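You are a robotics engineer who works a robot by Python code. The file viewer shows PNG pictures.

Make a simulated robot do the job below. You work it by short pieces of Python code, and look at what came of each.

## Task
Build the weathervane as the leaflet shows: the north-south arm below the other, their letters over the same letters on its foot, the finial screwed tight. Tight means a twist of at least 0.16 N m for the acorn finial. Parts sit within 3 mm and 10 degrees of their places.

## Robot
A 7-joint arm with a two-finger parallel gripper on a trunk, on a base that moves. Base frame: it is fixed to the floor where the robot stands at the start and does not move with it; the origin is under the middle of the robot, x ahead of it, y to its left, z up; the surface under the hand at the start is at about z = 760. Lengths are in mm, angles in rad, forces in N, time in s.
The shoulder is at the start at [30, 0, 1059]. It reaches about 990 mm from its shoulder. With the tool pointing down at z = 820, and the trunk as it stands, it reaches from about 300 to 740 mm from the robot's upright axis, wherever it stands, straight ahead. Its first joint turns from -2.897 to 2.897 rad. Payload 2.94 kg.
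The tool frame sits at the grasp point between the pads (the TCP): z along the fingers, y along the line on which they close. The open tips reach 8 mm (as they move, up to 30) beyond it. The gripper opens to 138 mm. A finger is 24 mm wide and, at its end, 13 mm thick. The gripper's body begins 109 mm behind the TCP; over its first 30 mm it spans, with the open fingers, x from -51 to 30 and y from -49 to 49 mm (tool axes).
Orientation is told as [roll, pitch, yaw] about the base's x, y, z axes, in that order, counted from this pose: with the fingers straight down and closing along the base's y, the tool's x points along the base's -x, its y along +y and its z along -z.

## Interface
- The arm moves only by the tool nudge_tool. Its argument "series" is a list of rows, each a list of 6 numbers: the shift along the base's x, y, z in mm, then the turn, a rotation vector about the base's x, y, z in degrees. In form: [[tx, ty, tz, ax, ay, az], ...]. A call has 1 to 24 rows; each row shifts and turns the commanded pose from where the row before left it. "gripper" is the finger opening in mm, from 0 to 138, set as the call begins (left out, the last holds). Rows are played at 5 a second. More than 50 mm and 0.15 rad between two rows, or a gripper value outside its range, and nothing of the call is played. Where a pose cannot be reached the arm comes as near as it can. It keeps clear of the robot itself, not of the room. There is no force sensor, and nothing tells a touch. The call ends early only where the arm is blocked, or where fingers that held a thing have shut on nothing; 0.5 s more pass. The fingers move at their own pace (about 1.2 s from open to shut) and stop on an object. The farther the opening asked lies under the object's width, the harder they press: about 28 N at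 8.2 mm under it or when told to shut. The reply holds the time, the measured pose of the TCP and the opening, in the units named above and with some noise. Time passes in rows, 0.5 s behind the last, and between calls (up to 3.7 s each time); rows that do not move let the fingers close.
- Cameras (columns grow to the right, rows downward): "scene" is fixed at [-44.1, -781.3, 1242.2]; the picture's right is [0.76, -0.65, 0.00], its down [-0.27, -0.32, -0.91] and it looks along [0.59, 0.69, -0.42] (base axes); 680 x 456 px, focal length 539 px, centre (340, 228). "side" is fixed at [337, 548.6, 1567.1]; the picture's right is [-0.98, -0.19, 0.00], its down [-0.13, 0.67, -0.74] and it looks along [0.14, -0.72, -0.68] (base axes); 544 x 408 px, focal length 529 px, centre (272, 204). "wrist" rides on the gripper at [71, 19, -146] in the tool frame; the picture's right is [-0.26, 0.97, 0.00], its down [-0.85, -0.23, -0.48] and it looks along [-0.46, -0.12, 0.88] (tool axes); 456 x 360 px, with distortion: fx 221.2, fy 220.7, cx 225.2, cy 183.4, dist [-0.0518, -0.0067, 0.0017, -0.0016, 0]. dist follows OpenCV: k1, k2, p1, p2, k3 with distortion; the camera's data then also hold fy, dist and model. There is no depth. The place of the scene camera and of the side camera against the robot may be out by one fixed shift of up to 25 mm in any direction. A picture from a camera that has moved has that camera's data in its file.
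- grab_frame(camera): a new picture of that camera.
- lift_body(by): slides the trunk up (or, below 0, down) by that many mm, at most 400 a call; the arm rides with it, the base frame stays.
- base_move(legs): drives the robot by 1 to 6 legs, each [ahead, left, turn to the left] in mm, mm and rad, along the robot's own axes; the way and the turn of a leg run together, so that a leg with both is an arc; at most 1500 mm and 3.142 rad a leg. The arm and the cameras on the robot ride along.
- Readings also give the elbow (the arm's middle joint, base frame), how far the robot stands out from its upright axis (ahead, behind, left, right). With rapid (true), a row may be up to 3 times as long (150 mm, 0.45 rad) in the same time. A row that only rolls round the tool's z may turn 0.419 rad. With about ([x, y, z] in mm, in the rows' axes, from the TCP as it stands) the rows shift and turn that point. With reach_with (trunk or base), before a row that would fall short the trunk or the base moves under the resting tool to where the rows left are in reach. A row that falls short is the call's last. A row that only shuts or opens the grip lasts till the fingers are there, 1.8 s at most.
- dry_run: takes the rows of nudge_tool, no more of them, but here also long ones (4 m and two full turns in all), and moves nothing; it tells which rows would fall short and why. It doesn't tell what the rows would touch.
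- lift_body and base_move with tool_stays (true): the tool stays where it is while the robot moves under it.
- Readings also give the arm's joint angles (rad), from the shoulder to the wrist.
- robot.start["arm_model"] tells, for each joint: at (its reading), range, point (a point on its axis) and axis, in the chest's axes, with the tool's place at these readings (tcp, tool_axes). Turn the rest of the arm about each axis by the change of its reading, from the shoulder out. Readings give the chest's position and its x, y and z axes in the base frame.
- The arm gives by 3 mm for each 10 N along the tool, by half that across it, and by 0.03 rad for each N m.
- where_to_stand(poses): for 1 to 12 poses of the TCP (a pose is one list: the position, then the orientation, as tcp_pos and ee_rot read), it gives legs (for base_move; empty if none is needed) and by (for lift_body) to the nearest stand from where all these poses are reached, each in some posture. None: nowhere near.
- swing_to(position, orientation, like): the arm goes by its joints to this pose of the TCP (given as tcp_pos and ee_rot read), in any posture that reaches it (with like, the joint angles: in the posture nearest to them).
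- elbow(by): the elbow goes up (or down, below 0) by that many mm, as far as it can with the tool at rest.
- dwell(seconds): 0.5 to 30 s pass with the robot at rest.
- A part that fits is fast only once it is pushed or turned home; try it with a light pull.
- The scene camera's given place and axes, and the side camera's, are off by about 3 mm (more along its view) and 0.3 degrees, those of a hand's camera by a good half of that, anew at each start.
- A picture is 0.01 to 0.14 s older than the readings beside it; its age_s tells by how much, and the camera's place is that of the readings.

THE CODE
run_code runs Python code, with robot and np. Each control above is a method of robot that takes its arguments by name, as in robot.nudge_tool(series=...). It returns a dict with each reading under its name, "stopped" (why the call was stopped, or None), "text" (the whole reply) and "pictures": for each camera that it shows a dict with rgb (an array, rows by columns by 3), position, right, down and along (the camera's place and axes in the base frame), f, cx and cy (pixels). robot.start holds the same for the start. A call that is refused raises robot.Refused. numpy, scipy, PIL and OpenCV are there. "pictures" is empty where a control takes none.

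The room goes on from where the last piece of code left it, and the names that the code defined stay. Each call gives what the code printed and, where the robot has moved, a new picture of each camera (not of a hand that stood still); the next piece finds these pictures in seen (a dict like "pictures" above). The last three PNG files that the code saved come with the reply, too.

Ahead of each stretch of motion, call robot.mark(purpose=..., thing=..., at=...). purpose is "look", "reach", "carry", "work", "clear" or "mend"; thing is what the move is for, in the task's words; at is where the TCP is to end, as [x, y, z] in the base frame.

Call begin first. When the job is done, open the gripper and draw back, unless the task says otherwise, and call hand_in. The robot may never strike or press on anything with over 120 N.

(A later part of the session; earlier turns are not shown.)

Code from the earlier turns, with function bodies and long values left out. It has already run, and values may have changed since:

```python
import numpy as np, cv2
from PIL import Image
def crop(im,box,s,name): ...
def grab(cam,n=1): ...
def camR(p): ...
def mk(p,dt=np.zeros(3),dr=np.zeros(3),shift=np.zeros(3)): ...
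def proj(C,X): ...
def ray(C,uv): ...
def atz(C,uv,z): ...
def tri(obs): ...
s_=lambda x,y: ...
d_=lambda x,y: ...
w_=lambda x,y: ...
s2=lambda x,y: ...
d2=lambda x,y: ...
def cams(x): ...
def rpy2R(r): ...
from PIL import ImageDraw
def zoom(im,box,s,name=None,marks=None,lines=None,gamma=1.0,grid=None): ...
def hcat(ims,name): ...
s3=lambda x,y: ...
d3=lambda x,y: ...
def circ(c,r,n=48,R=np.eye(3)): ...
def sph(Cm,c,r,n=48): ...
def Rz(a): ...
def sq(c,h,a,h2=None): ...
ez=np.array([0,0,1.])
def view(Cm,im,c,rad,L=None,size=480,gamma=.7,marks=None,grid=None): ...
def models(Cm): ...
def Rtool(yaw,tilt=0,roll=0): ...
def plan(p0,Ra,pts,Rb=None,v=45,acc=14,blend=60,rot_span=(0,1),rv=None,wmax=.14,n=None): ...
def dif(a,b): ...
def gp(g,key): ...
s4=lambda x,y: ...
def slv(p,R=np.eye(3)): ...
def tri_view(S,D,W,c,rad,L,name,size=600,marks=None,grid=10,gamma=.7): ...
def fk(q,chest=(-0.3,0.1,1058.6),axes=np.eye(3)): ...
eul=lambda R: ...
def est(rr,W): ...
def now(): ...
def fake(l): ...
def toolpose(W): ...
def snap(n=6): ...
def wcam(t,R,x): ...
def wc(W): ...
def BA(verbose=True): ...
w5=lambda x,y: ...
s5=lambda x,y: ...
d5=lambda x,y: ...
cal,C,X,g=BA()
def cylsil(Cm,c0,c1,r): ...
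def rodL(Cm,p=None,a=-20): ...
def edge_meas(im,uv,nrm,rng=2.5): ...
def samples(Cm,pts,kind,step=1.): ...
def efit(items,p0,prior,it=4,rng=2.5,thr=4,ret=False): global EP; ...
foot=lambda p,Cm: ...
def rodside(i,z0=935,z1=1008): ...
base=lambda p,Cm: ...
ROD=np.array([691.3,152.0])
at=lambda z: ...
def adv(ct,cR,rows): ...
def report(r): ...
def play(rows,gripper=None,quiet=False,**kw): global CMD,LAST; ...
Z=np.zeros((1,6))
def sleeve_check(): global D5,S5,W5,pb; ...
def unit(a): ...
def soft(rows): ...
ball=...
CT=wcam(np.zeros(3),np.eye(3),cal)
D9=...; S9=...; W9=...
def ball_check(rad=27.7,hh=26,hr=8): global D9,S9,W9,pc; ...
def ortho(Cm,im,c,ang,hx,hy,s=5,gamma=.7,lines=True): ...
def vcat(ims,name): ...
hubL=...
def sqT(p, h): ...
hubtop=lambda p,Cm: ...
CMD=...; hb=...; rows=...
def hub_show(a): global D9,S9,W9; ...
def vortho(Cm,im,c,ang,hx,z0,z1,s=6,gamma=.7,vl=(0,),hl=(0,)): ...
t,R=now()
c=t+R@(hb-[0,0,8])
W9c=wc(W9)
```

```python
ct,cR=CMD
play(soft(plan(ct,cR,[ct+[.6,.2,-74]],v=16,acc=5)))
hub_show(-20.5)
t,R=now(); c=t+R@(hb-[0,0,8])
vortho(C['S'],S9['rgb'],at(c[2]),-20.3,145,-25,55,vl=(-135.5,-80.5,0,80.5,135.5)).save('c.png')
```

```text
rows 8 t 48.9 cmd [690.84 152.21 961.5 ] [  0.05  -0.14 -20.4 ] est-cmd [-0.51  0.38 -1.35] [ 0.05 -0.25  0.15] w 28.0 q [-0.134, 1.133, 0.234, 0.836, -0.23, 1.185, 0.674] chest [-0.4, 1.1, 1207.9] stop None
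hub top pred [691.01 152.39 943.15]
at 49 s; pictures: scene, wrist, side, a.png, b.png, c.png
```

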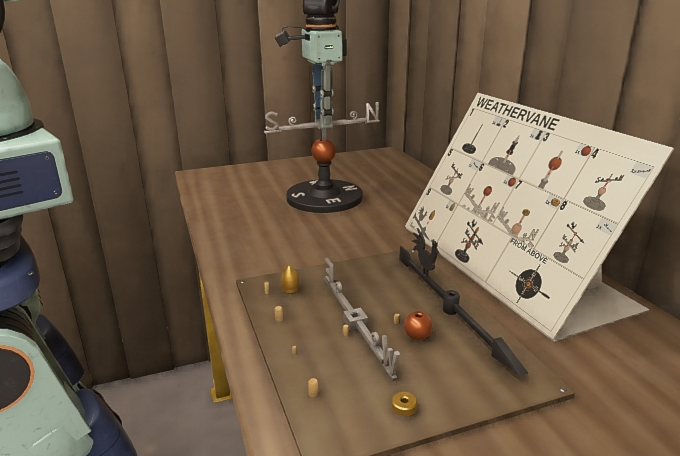

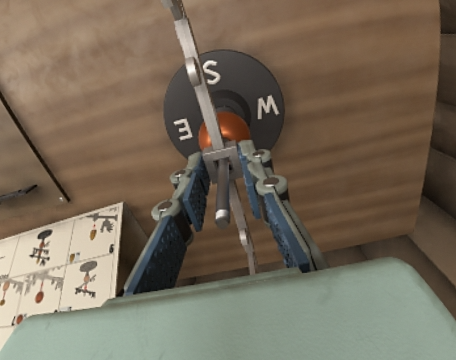

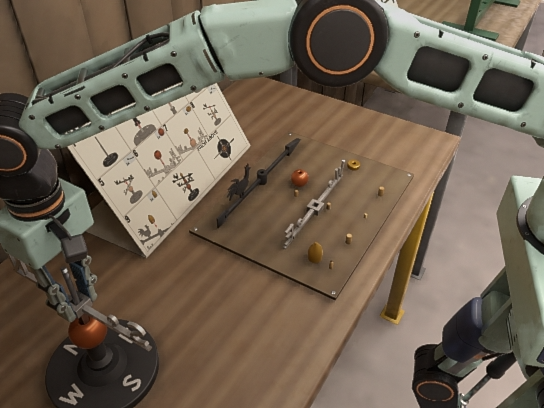

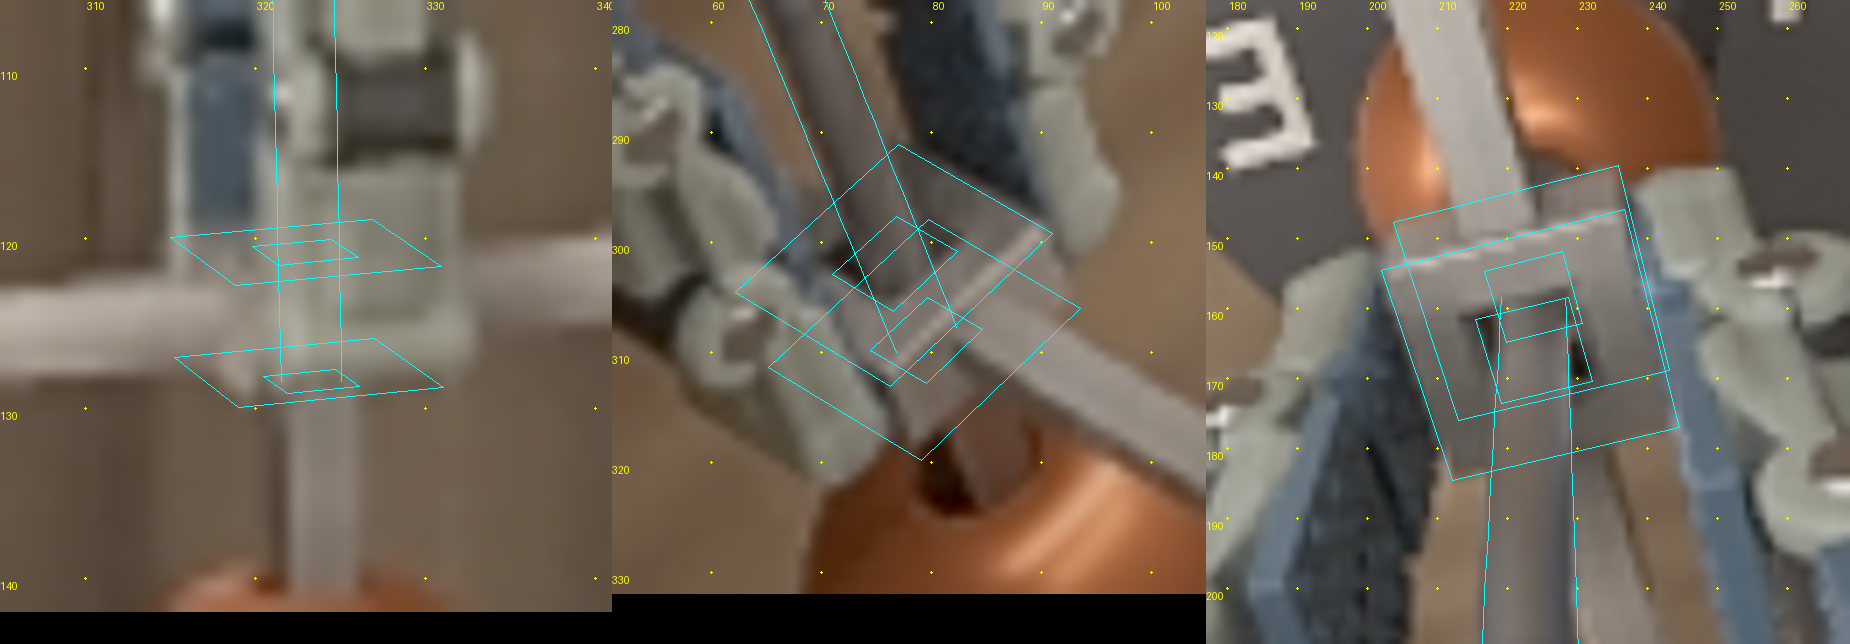

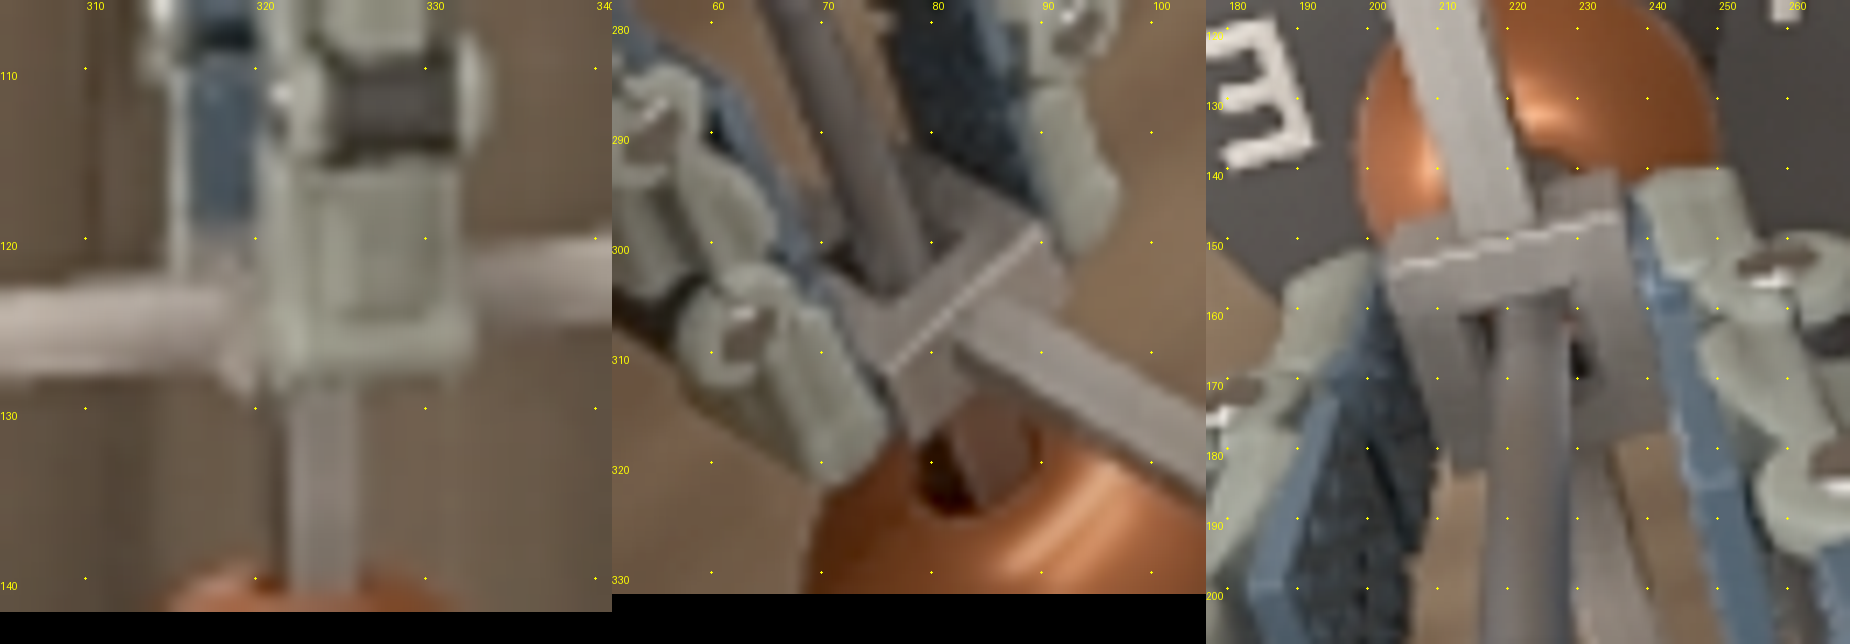

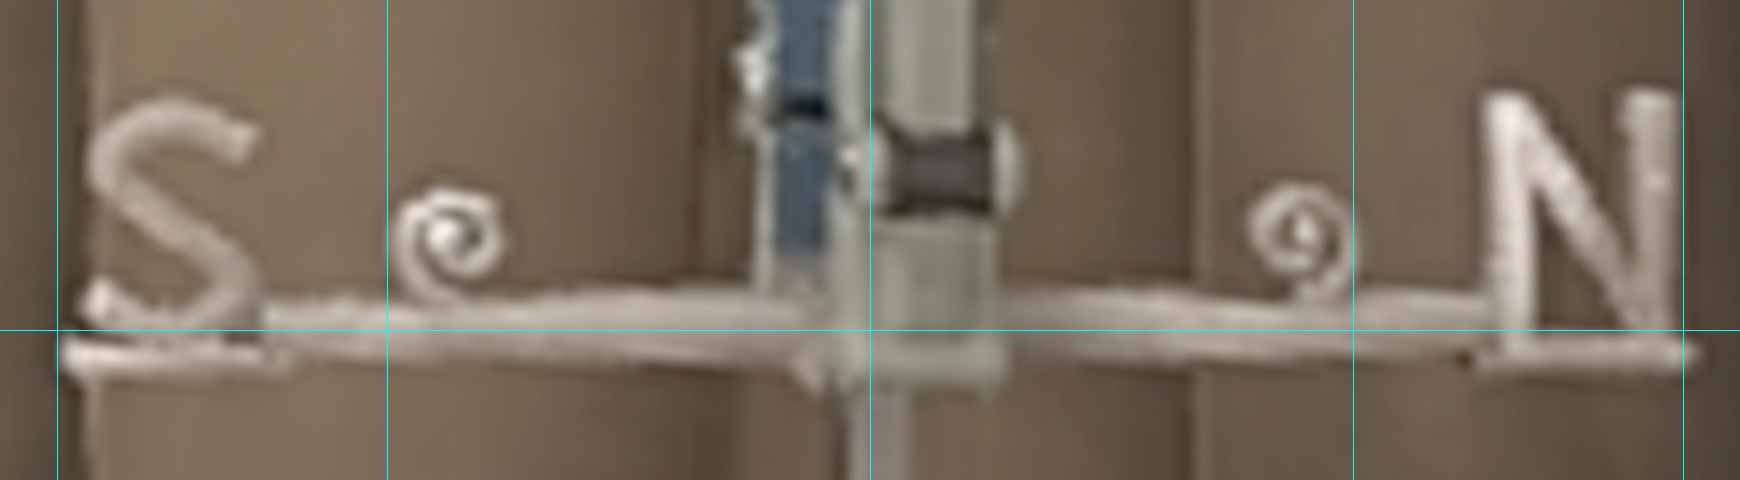

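```python
play([[-.45,.45,-1.5,0,0,-.2],[0,0,-2,0,0,0],[0,0,-2.5,0,0,0],[0,0,-2.5,0,0,0],[0,0,-1.5,0,0,0]])
hub_show(-20.5)
t,R=now(); c=t+R@(hb-[0,0,8])
vortho(C['S'],S9['rgb'],at(c[2]),-20.3,145,-35,55,vl=(-135.5,-80.5,0,80.5,135.5)).save('c.png')
```

```text
rows 5 t 50.1 cmd [690.39 152.66 951.5 ] [  0.05  -0.14 -20.6 ] est-cmd [-0.12  0.84 -0.5 ] [-0.06 -0.25 -0.16] w 28.0 q [-0.136, 1.143, 0.229, 0.841, -0.229, 1.169, 0.684] chest [-0.3, 1.2, 1207.9] stop None
hub top pred [690.95 153.27 934.  ]
at 50 s; pictures: scene, wrist, side, a.png, b.png, c.png
```

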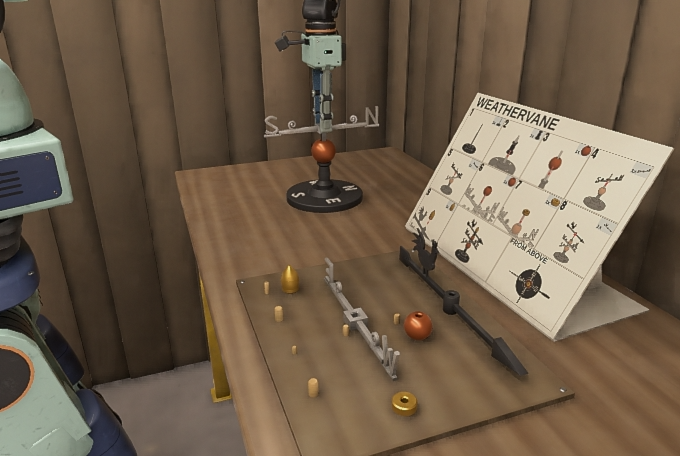

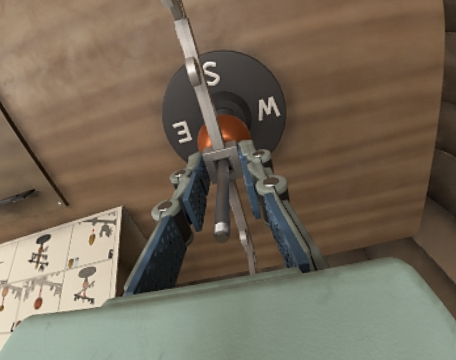

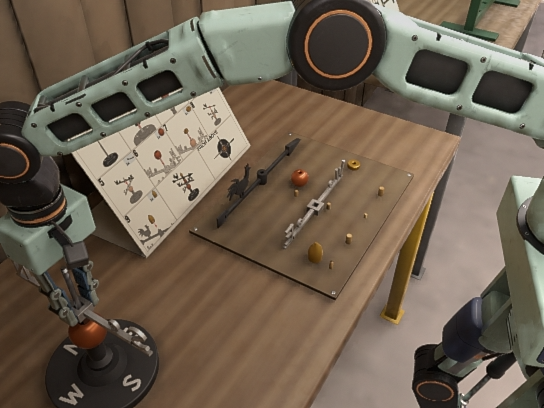

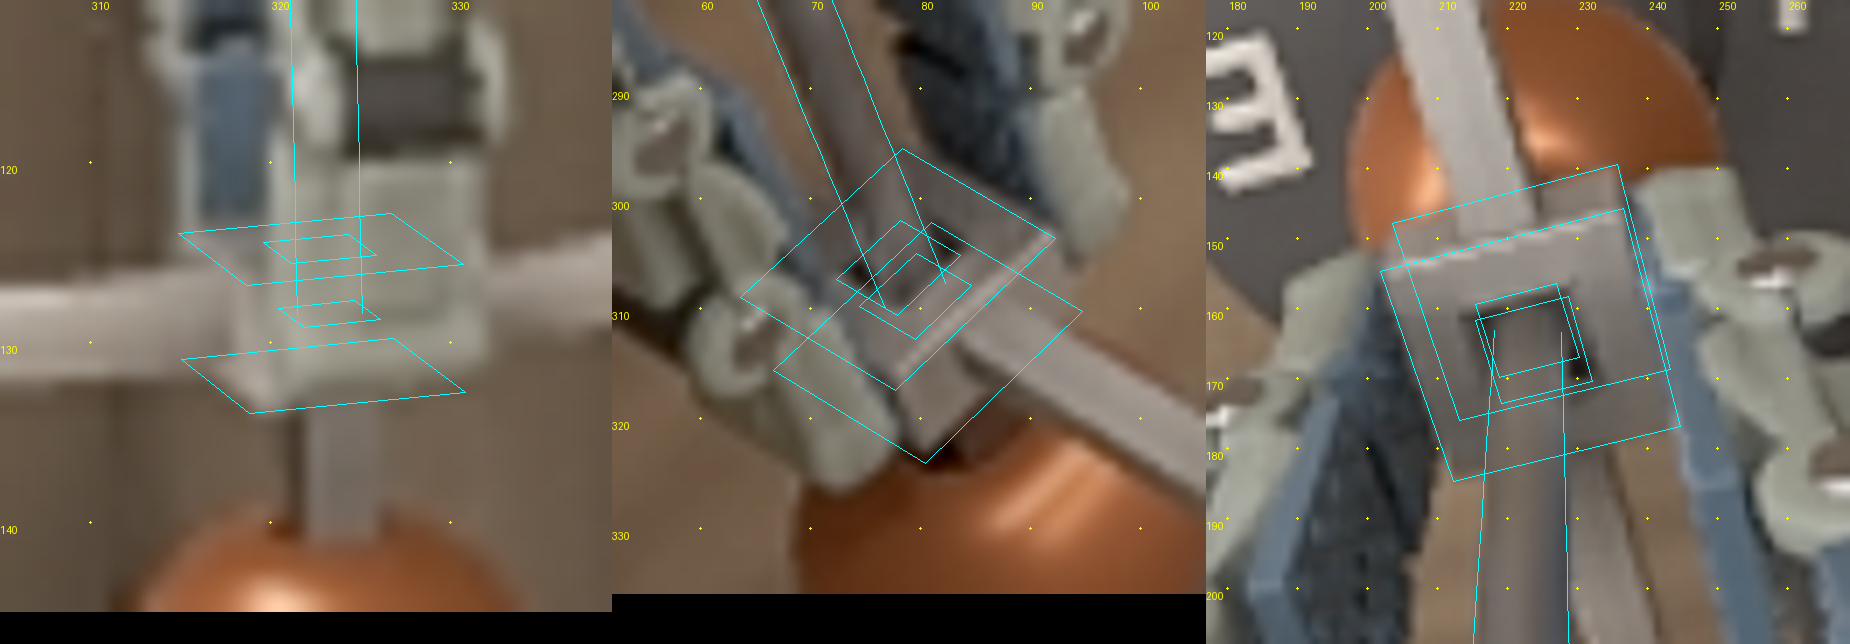

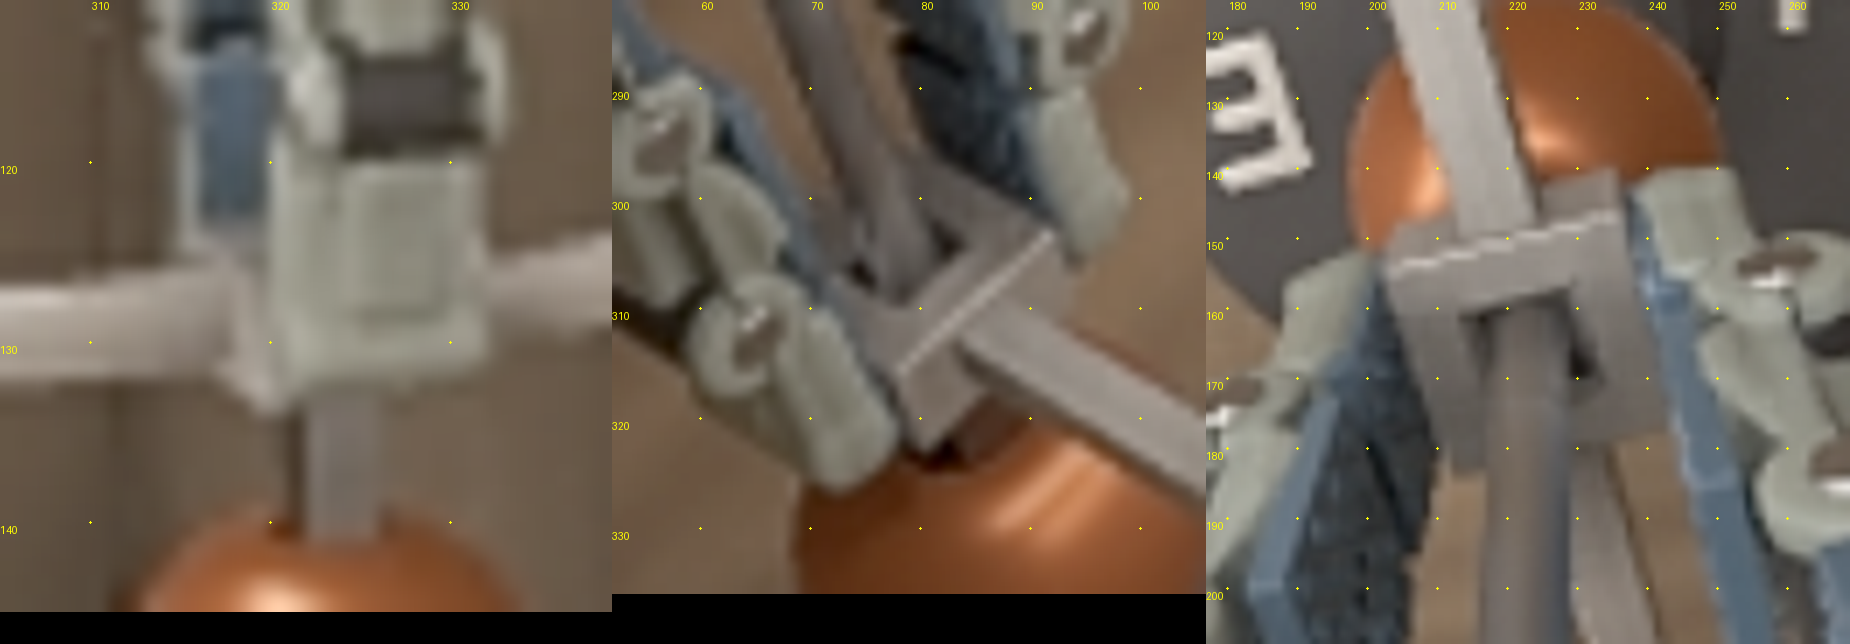

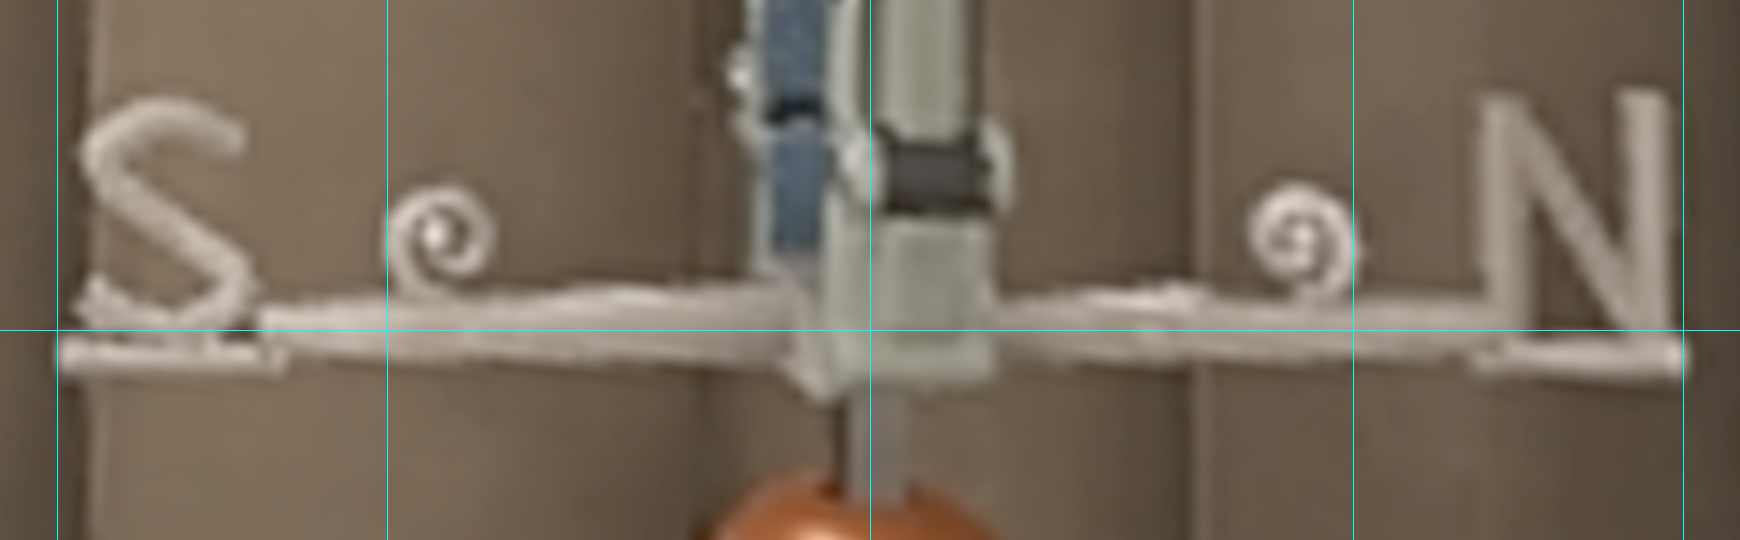

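```python
ct,cR=CMD
play(plan(ct,cR,[ct+[0,-.2,-19]],v=6,acc=2.5))
hub_show(-20.5)
t,R=now(); c=t+R@(hb-[0,0,8])
vortho(C['S'],S9['rgb'],at(908),-20.3,145,-70,55,vl=(-135.5,0,135.5)).save('c.png')
```

```text
rows 5 t 51.6 cmd [690.39 152.46 932.5 ] [  0.05  -0.14 -20.6 ] est-cmd [-0.82 -0.21  0.3 ] [-0.03 -0.23 -0.12] w 28.0 q [-0.136, 1.169, 0.225, 0.845, -0.23, 1.141, 0.684] chest [-0.4, 1.2, 1207.9] stop None
hub top pred [690.25 152.03 915.8 ]
at 52 s; pictures: scene, wrist, side, a.png, b.png, c.png
```

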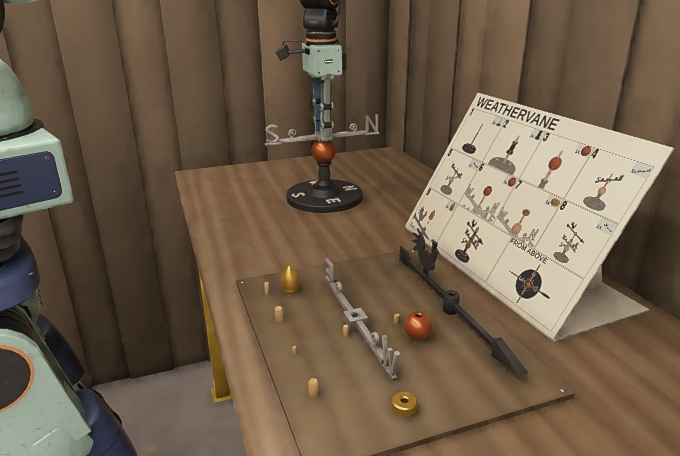

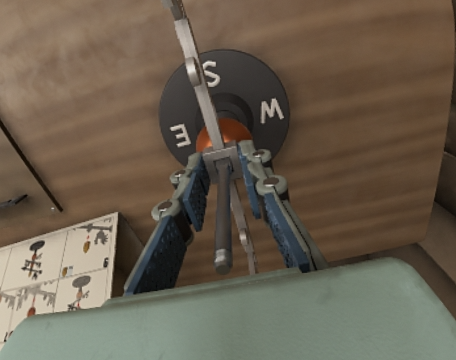

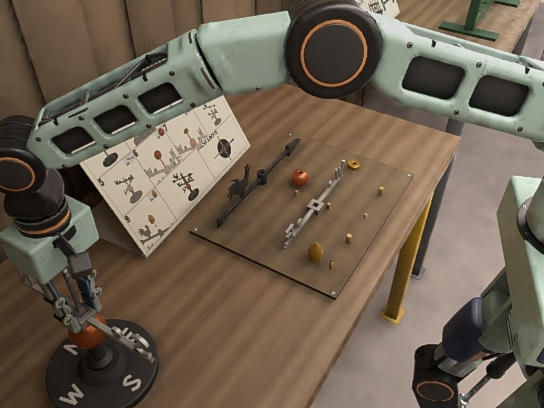

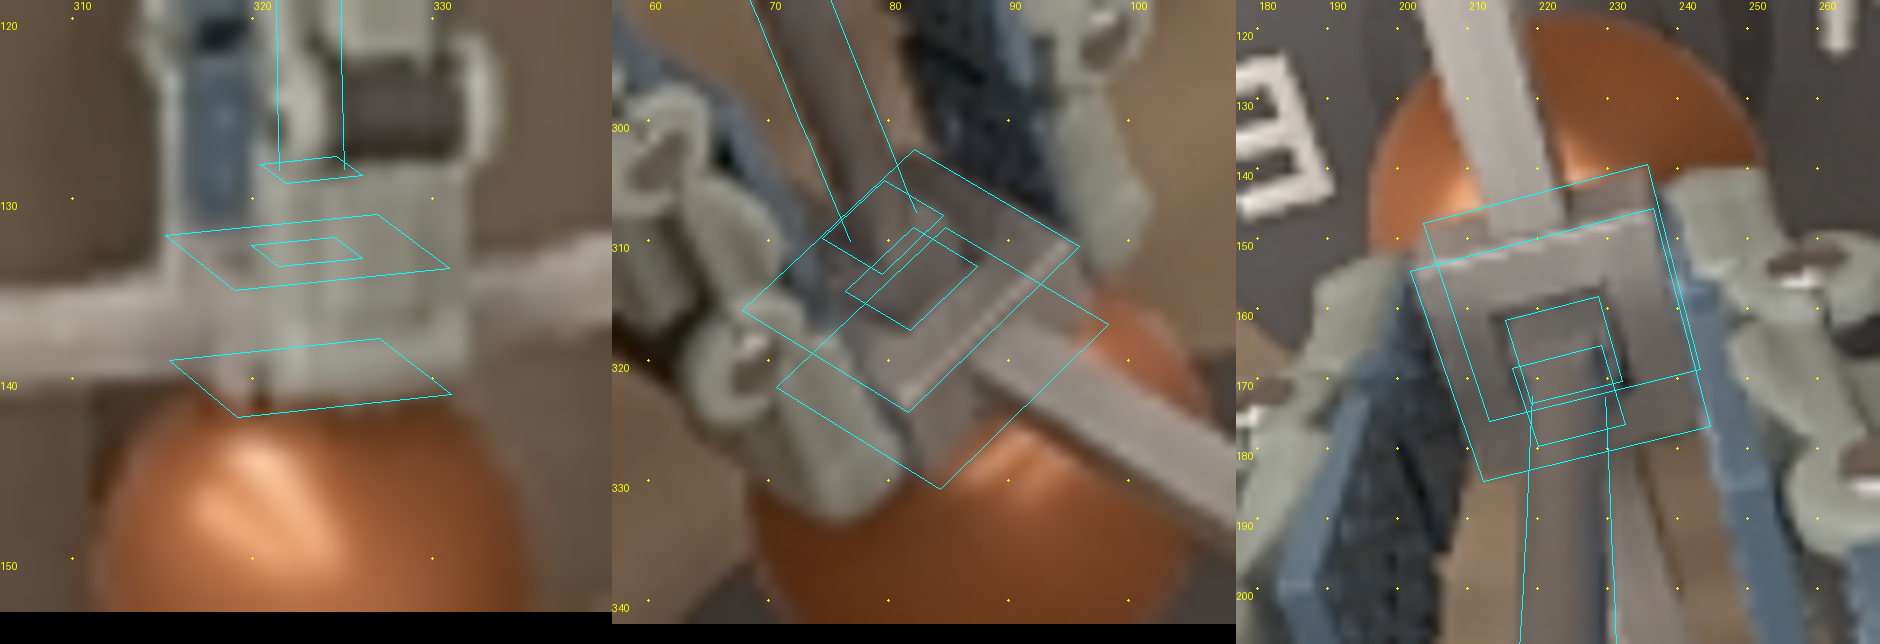

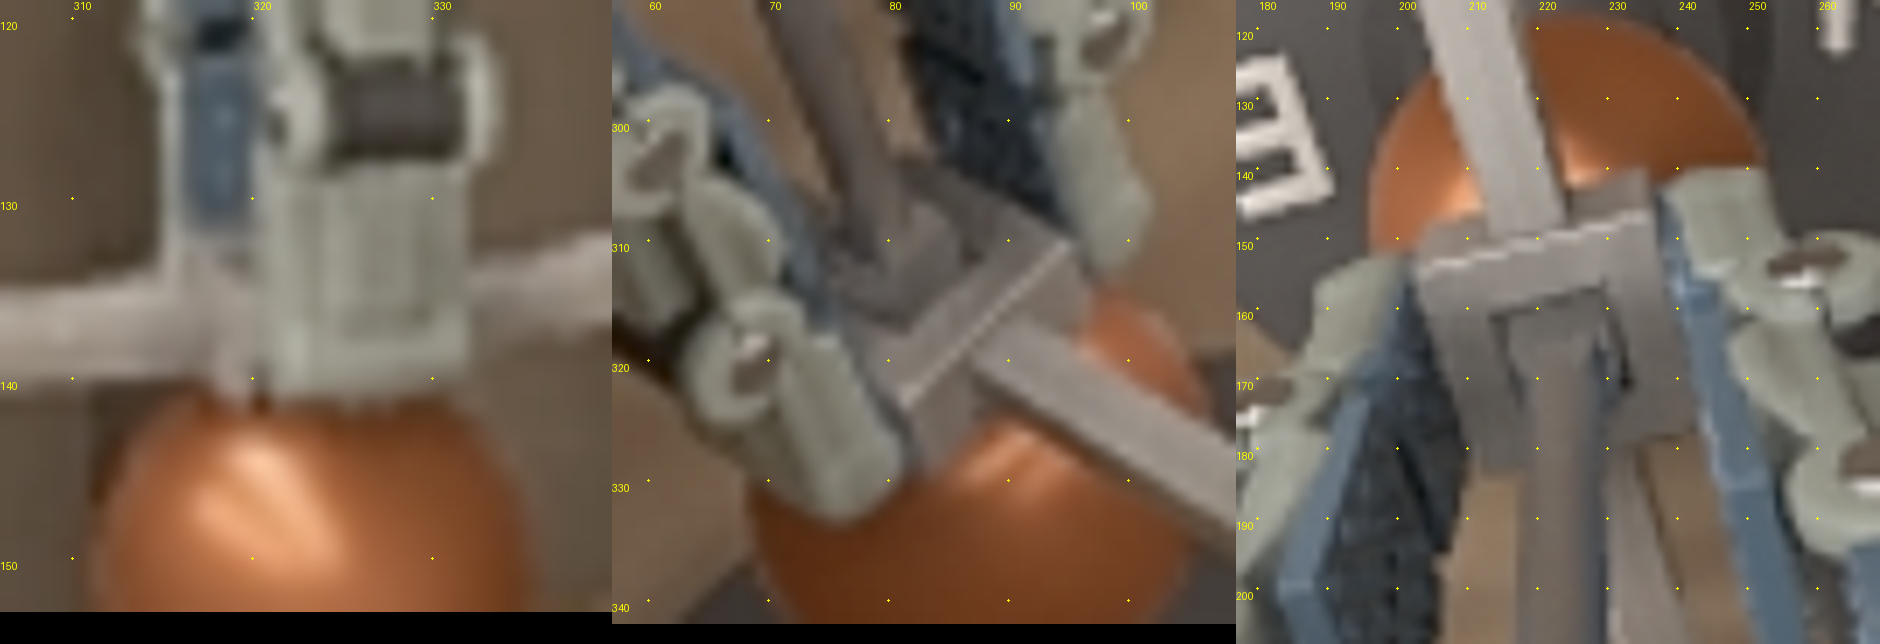

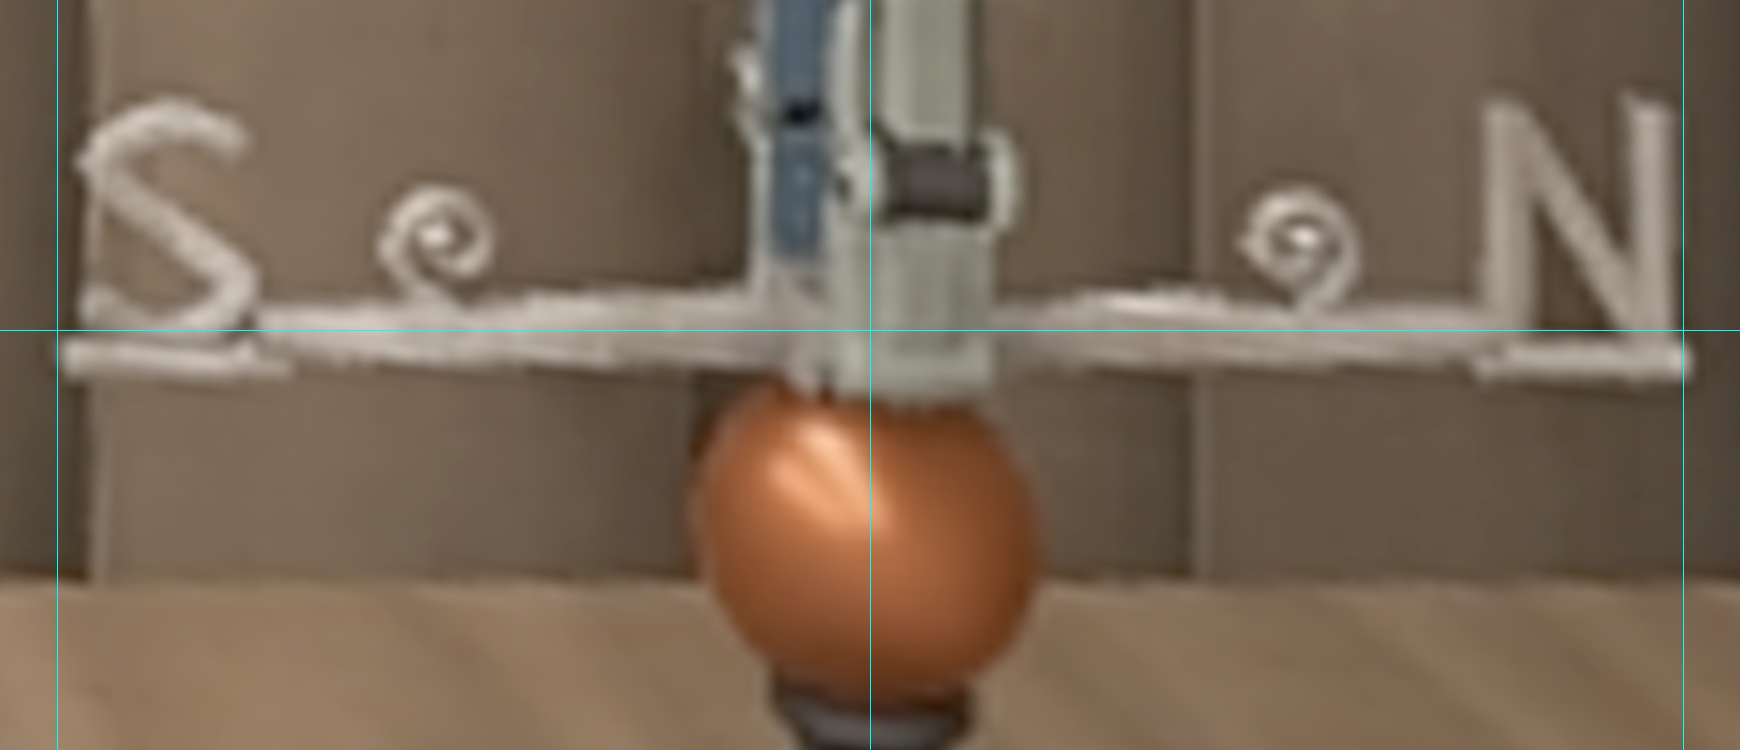

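```python
from scipy.spatial import cKDTree
def hand_pts(w):
    P=[]
    for s in(1,-1):
        for z in np.arange(-110,31,5):
            th,hw=(13,12) if z>5 else (22,16)
            for x in np.linspace(-hw,hw,5):
                for y in (0,th/2,th): P.append([x,s*(w/2+y),z])
    for x in np.linspace(-51,30,10):
        for y in np.linspace(-49,49,12):
            for z in(-109,-140,-175):P.append([x,y,z])
    for x in(55,75,100):
        for y in(0,20,40):
            for z in(-130,-150,-175):P.append([x,y,z])
    return np.array(P,float)
def arm_pts(c,a):
    P=[c+s*unit(a)+h*ez for s in np.arange(-135,136,5) for h in(-7,5)]
    P+=[c+sg*s*unit(a)+h*ez for sg in(1,-1) for s in range(100,136,5) for h in range(0,41,5)]
    P+=[c+sg*s*unit(a)+h*ez for sg in(1,-1) for s in range(60,85,5) for h in range(0,26,5)]
    return np.array(P)
rod_pts=np.vstack([circ(at(z),4,8) for z in np.arange(930,1017,4)])
def clear(rows,obs,pts,start=None):
    ct,cR=start or CMD; T=cKDTree(obs); out=[]
    for w in rows:
        m=1e9
        for k in range(4):
            ct,cR=adv(ct,cR,[w/4]); m=min(m,T.query(ct+pts@cR.T)[0].min())
        out.append(round(m))
    return out
ct,cR=CMD
Rg=Rtool(-110.1); Tg=np.r_[X['EW'][:2],801.5]+unit(70)*1.3+[.2,-.7,0]; pre=Tg+ez*30
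rows=np.vstack([Z,soft(plan(ct,cR,[at(1075)+unit(160)*12,at(1070)+unit(-130)*160,pre+ez*70,pre],Rg,blend=[45,80,55],rot_span=(.2,.9),acc=12,v=48))])
print(clear(rows,np.vstack([rod_pts,arm_pts(at(908),-20.5),arm_pts(X['EW']-8*ez,70)]),hand_pts(46)))
dr=robot.dry_run(series=rows.tolist())['text'];print(len(rows),dr)
```

```text
[19, 19, 19, 19, 17, 14, 32, 65, 107, 143, 183, 166, 138, 118, 99, 89, 77, 60, 39, 32, 30]
21 every row is in reach
at 52 s; pictures: scene, wrist, side
```

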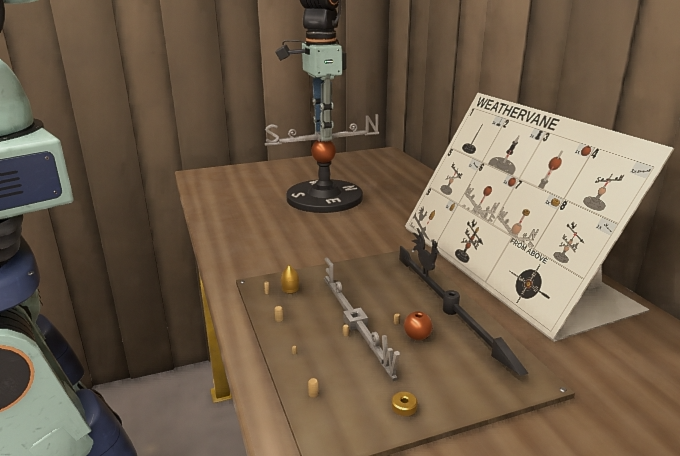

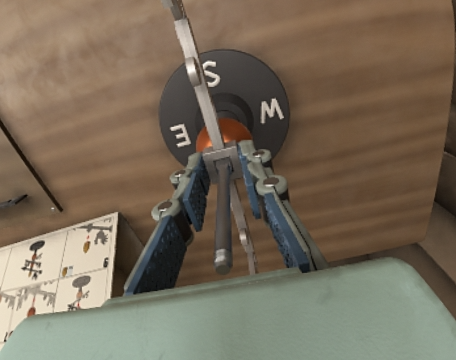

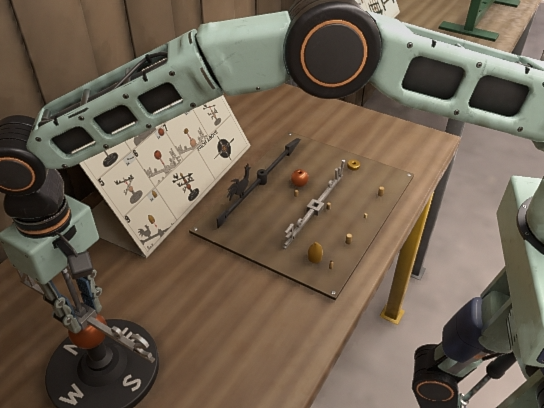

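```python
rows=np.vstack([Z,soft(plan(ct,cR,[at(1082)+unit(160)*18,at(1075)+unit(-135)*160,pre+ez*70,pre],Rg,blend=[42,80,55],rot_span=(.2,.9),acc=12,v=48))])
print(clear(rows,np.vstack([rod_pts,arm_pts(at(908),-20.5),arm_pts(X['EW']-8*ez,70)]),hand_pts(46)))
dr=robot.dry_run(series=rows.tolist())['text'];print(len(rows),dr)
if 'every row' in dr:
    robot.mark(purpose='clear',thing='north-south arm',at=at(1070).round(1).tolist())
    play(rows[:1],gripper=46)
    robot.mark(purpose='reach',thing='east-west arm',at=Tg.round(1).tolist())
    play(rows[1:])
    S6,D6,W6=snap(); t,R=now()
    tri_view(S6,D6,W6,X['EW'],60,hubL(X['EW'],69.9),'a.png')
    print(efit([(CT,W6['rgb'],hubtop,'line',None)],np.r_[R.T@(X['EW']-t),0],[1.5,1.5,.2,2],ret=True),R.T@(X['EW']-t))
    vcat([vortho(C[k],v['rgb'],at(908),-20.5,145,-40,55,vl=(-135.5,0,135.5)) for k,v in(('S',S6),('D',D6))],'b.png')
```

```text
[19, 19, 19, 19, 19, 18, 38, 65, 106, 143, 181, 170, 141, 120, 101, 90, 78, 60, 39, 32, 30]
21 every row is in reach
rows 1 t 52.1 cmd [690.39 152.46 932.5 ] [  0.05  -0.14 -20.6 ] est-cmd [-0.57 -0.36  0.33] [-0.03 -0.23 -0.08] w 45.6 q [-0.136, 1.171, 0.225, 0.841, -0.23, 1.143, 0.682] chest [-0.5, 1.2, 1207.9] stop None
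rows 20 t 56.5 cmd [ 396.17 -286.53  831.5 ] [  -0.     0.  -110.1] est-cmd [ 0.04 -0.88 -1.14] [-0.21 -0.01  0.01] w 45.6 q [0.599, 0.88, -0.08, 1.866, 0.152, 0.4, 1.131] chest [-0.5, 1.2, 1207.9] stop None
 n [117] mad px 0.16 sd [0.16 0.06 0.43 0.22]
[ 0.62 -1.52 48.87 -0.11] [ 0.26 -0.82 46.25]
at 57 s; pictures: scene, wrist, side, a.png, b.png
```

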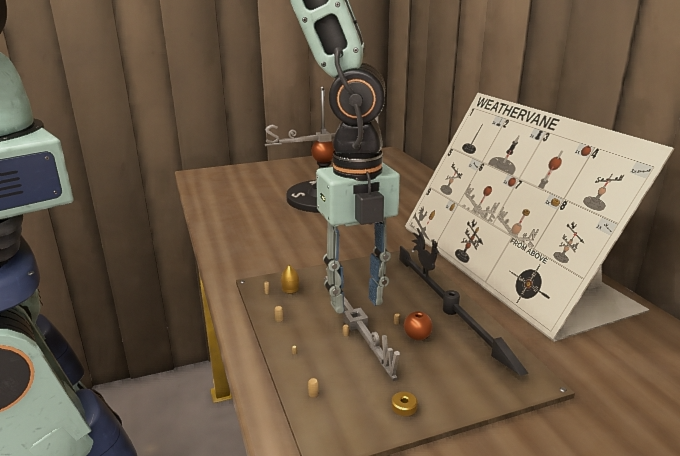

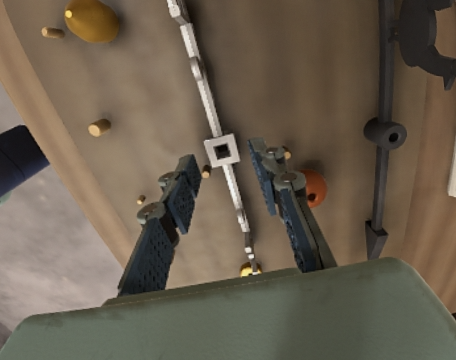

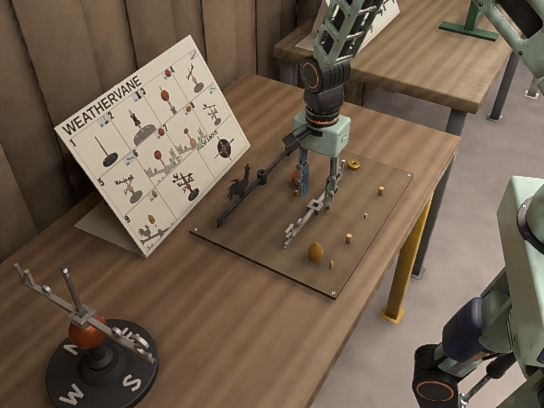

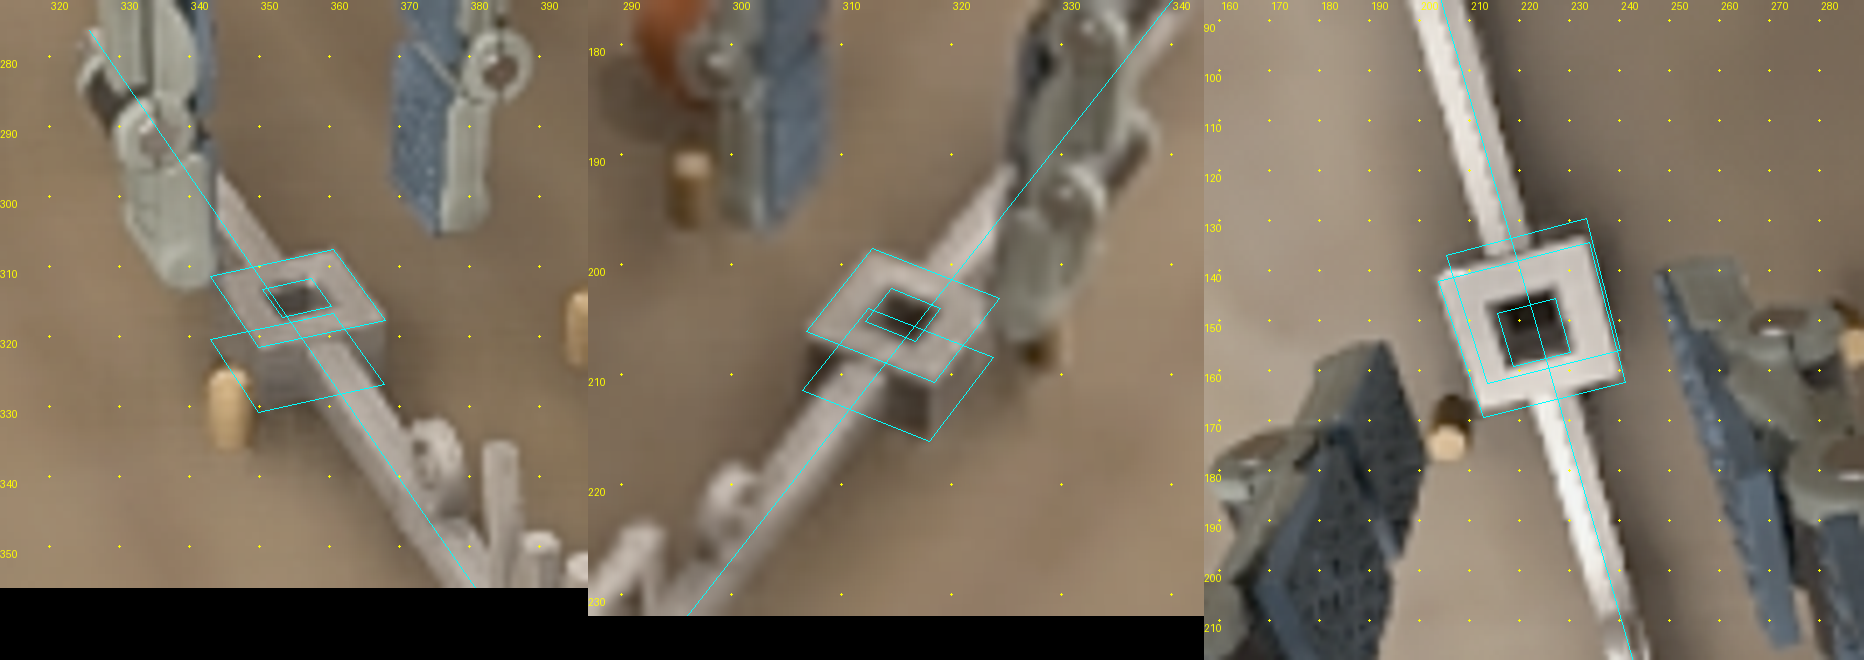

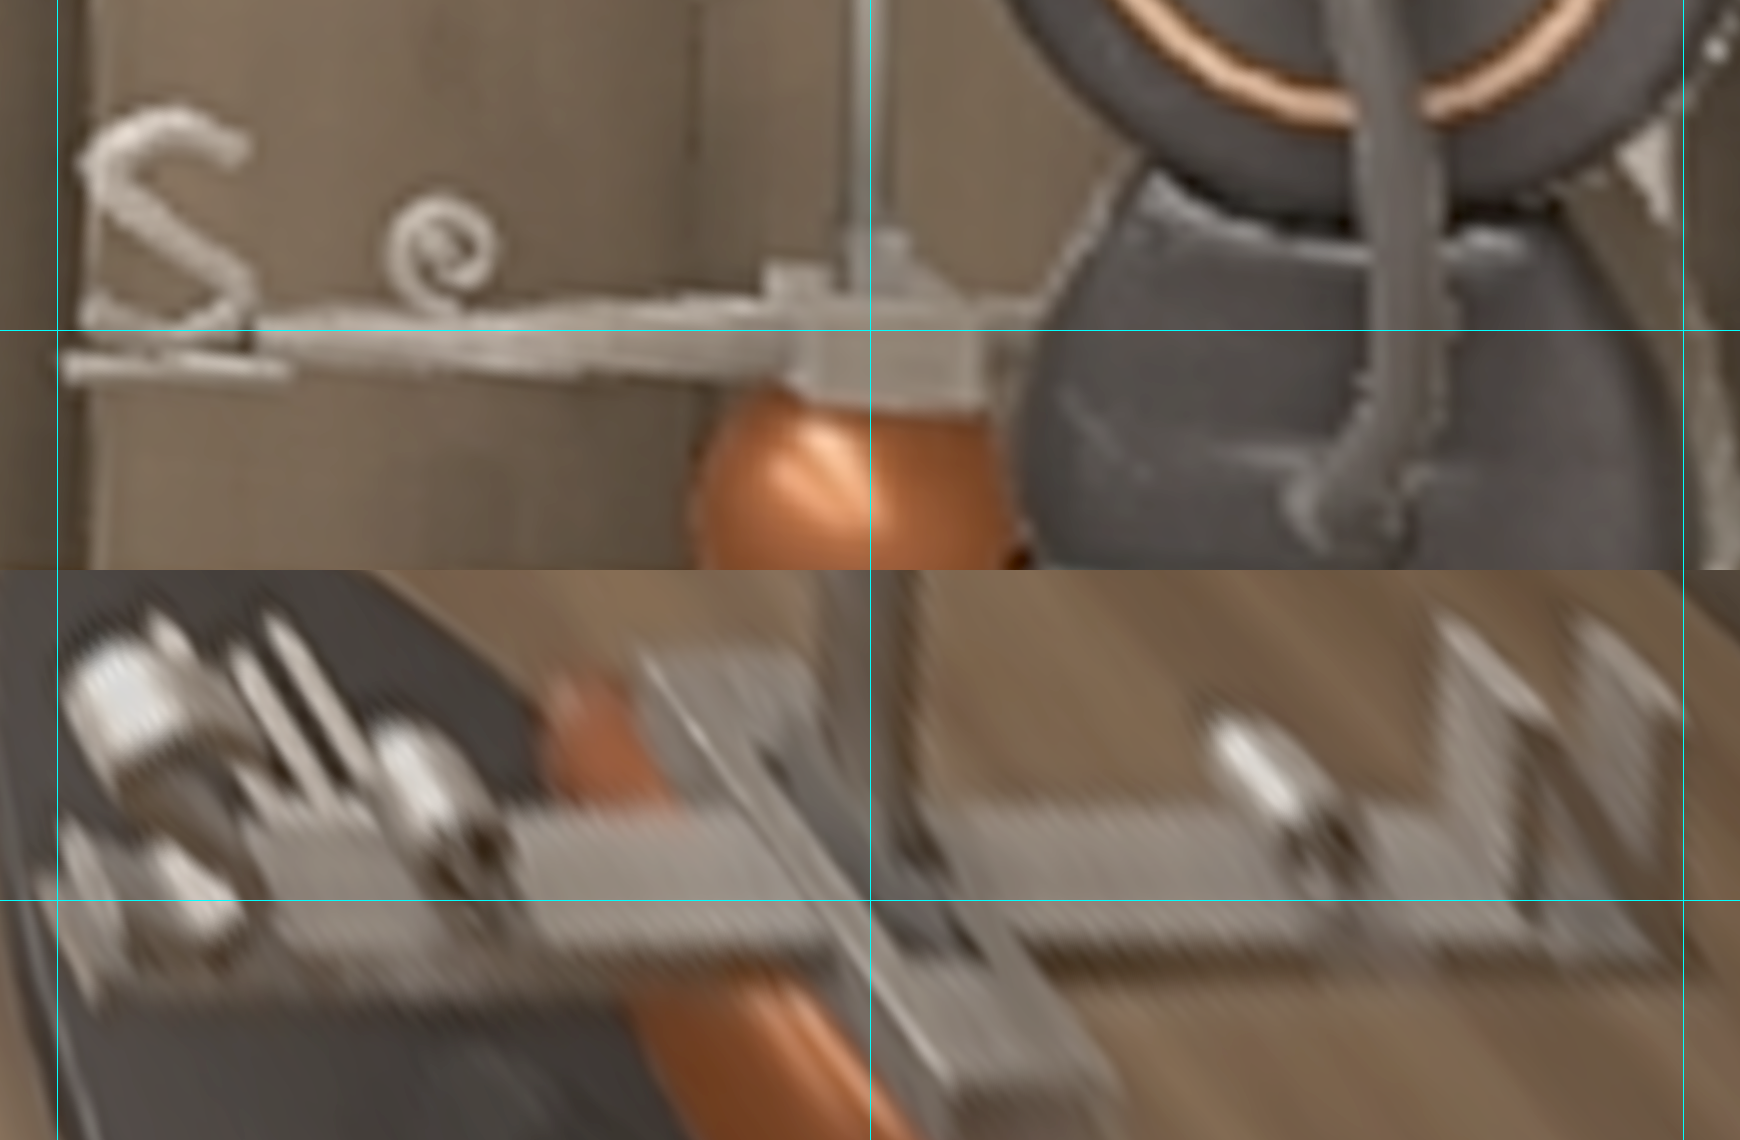

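```python
ct,cR=CMD
play(plan(ct,cR,[Tg+cR@np.array([1.8,-.9,0])+[0,0,.3]],v=13,acc=5))
S7,D7,W7=snap(); t,R=now()
hubtop2=lambda p,Cm:sqT(p,p[4])
ph=efit([(CT,W7['rgb'],hubtop2,'line',None)],np.r_[R.T@(X['EW']-t),0,14],[1.5,1.5,.2,2,.5],ret=True);print(ph,R.T@(X['EW']-t))
tri_view(S7,D7,W7,X['EW'],50,hubL(X['EW'],69.9),'a.png')
```

```text
rows 4 t 57.8 cmd [ 395.94 -284.53  801.8 ] [  -0.     0.  -110.1] est-cmd [ 1.73 -1.55 -1.19] [-0.23  0.02  0.02] w 45.6 q [0.599, 0.953, -0.073, 1.838, 0.162, 0.354, 1.127] chest [-0.4, 1.2, 1207.9] stop None
 n [130] mad px 0.17 sd [0.1  0.04 0.2  0.18 0.03]
[-1.85 -1.92 16.51 -0.08 13.77] [-1.58 -1.7  16.51]
at 58 s; pictures: scene, wrist, side, a.png
```

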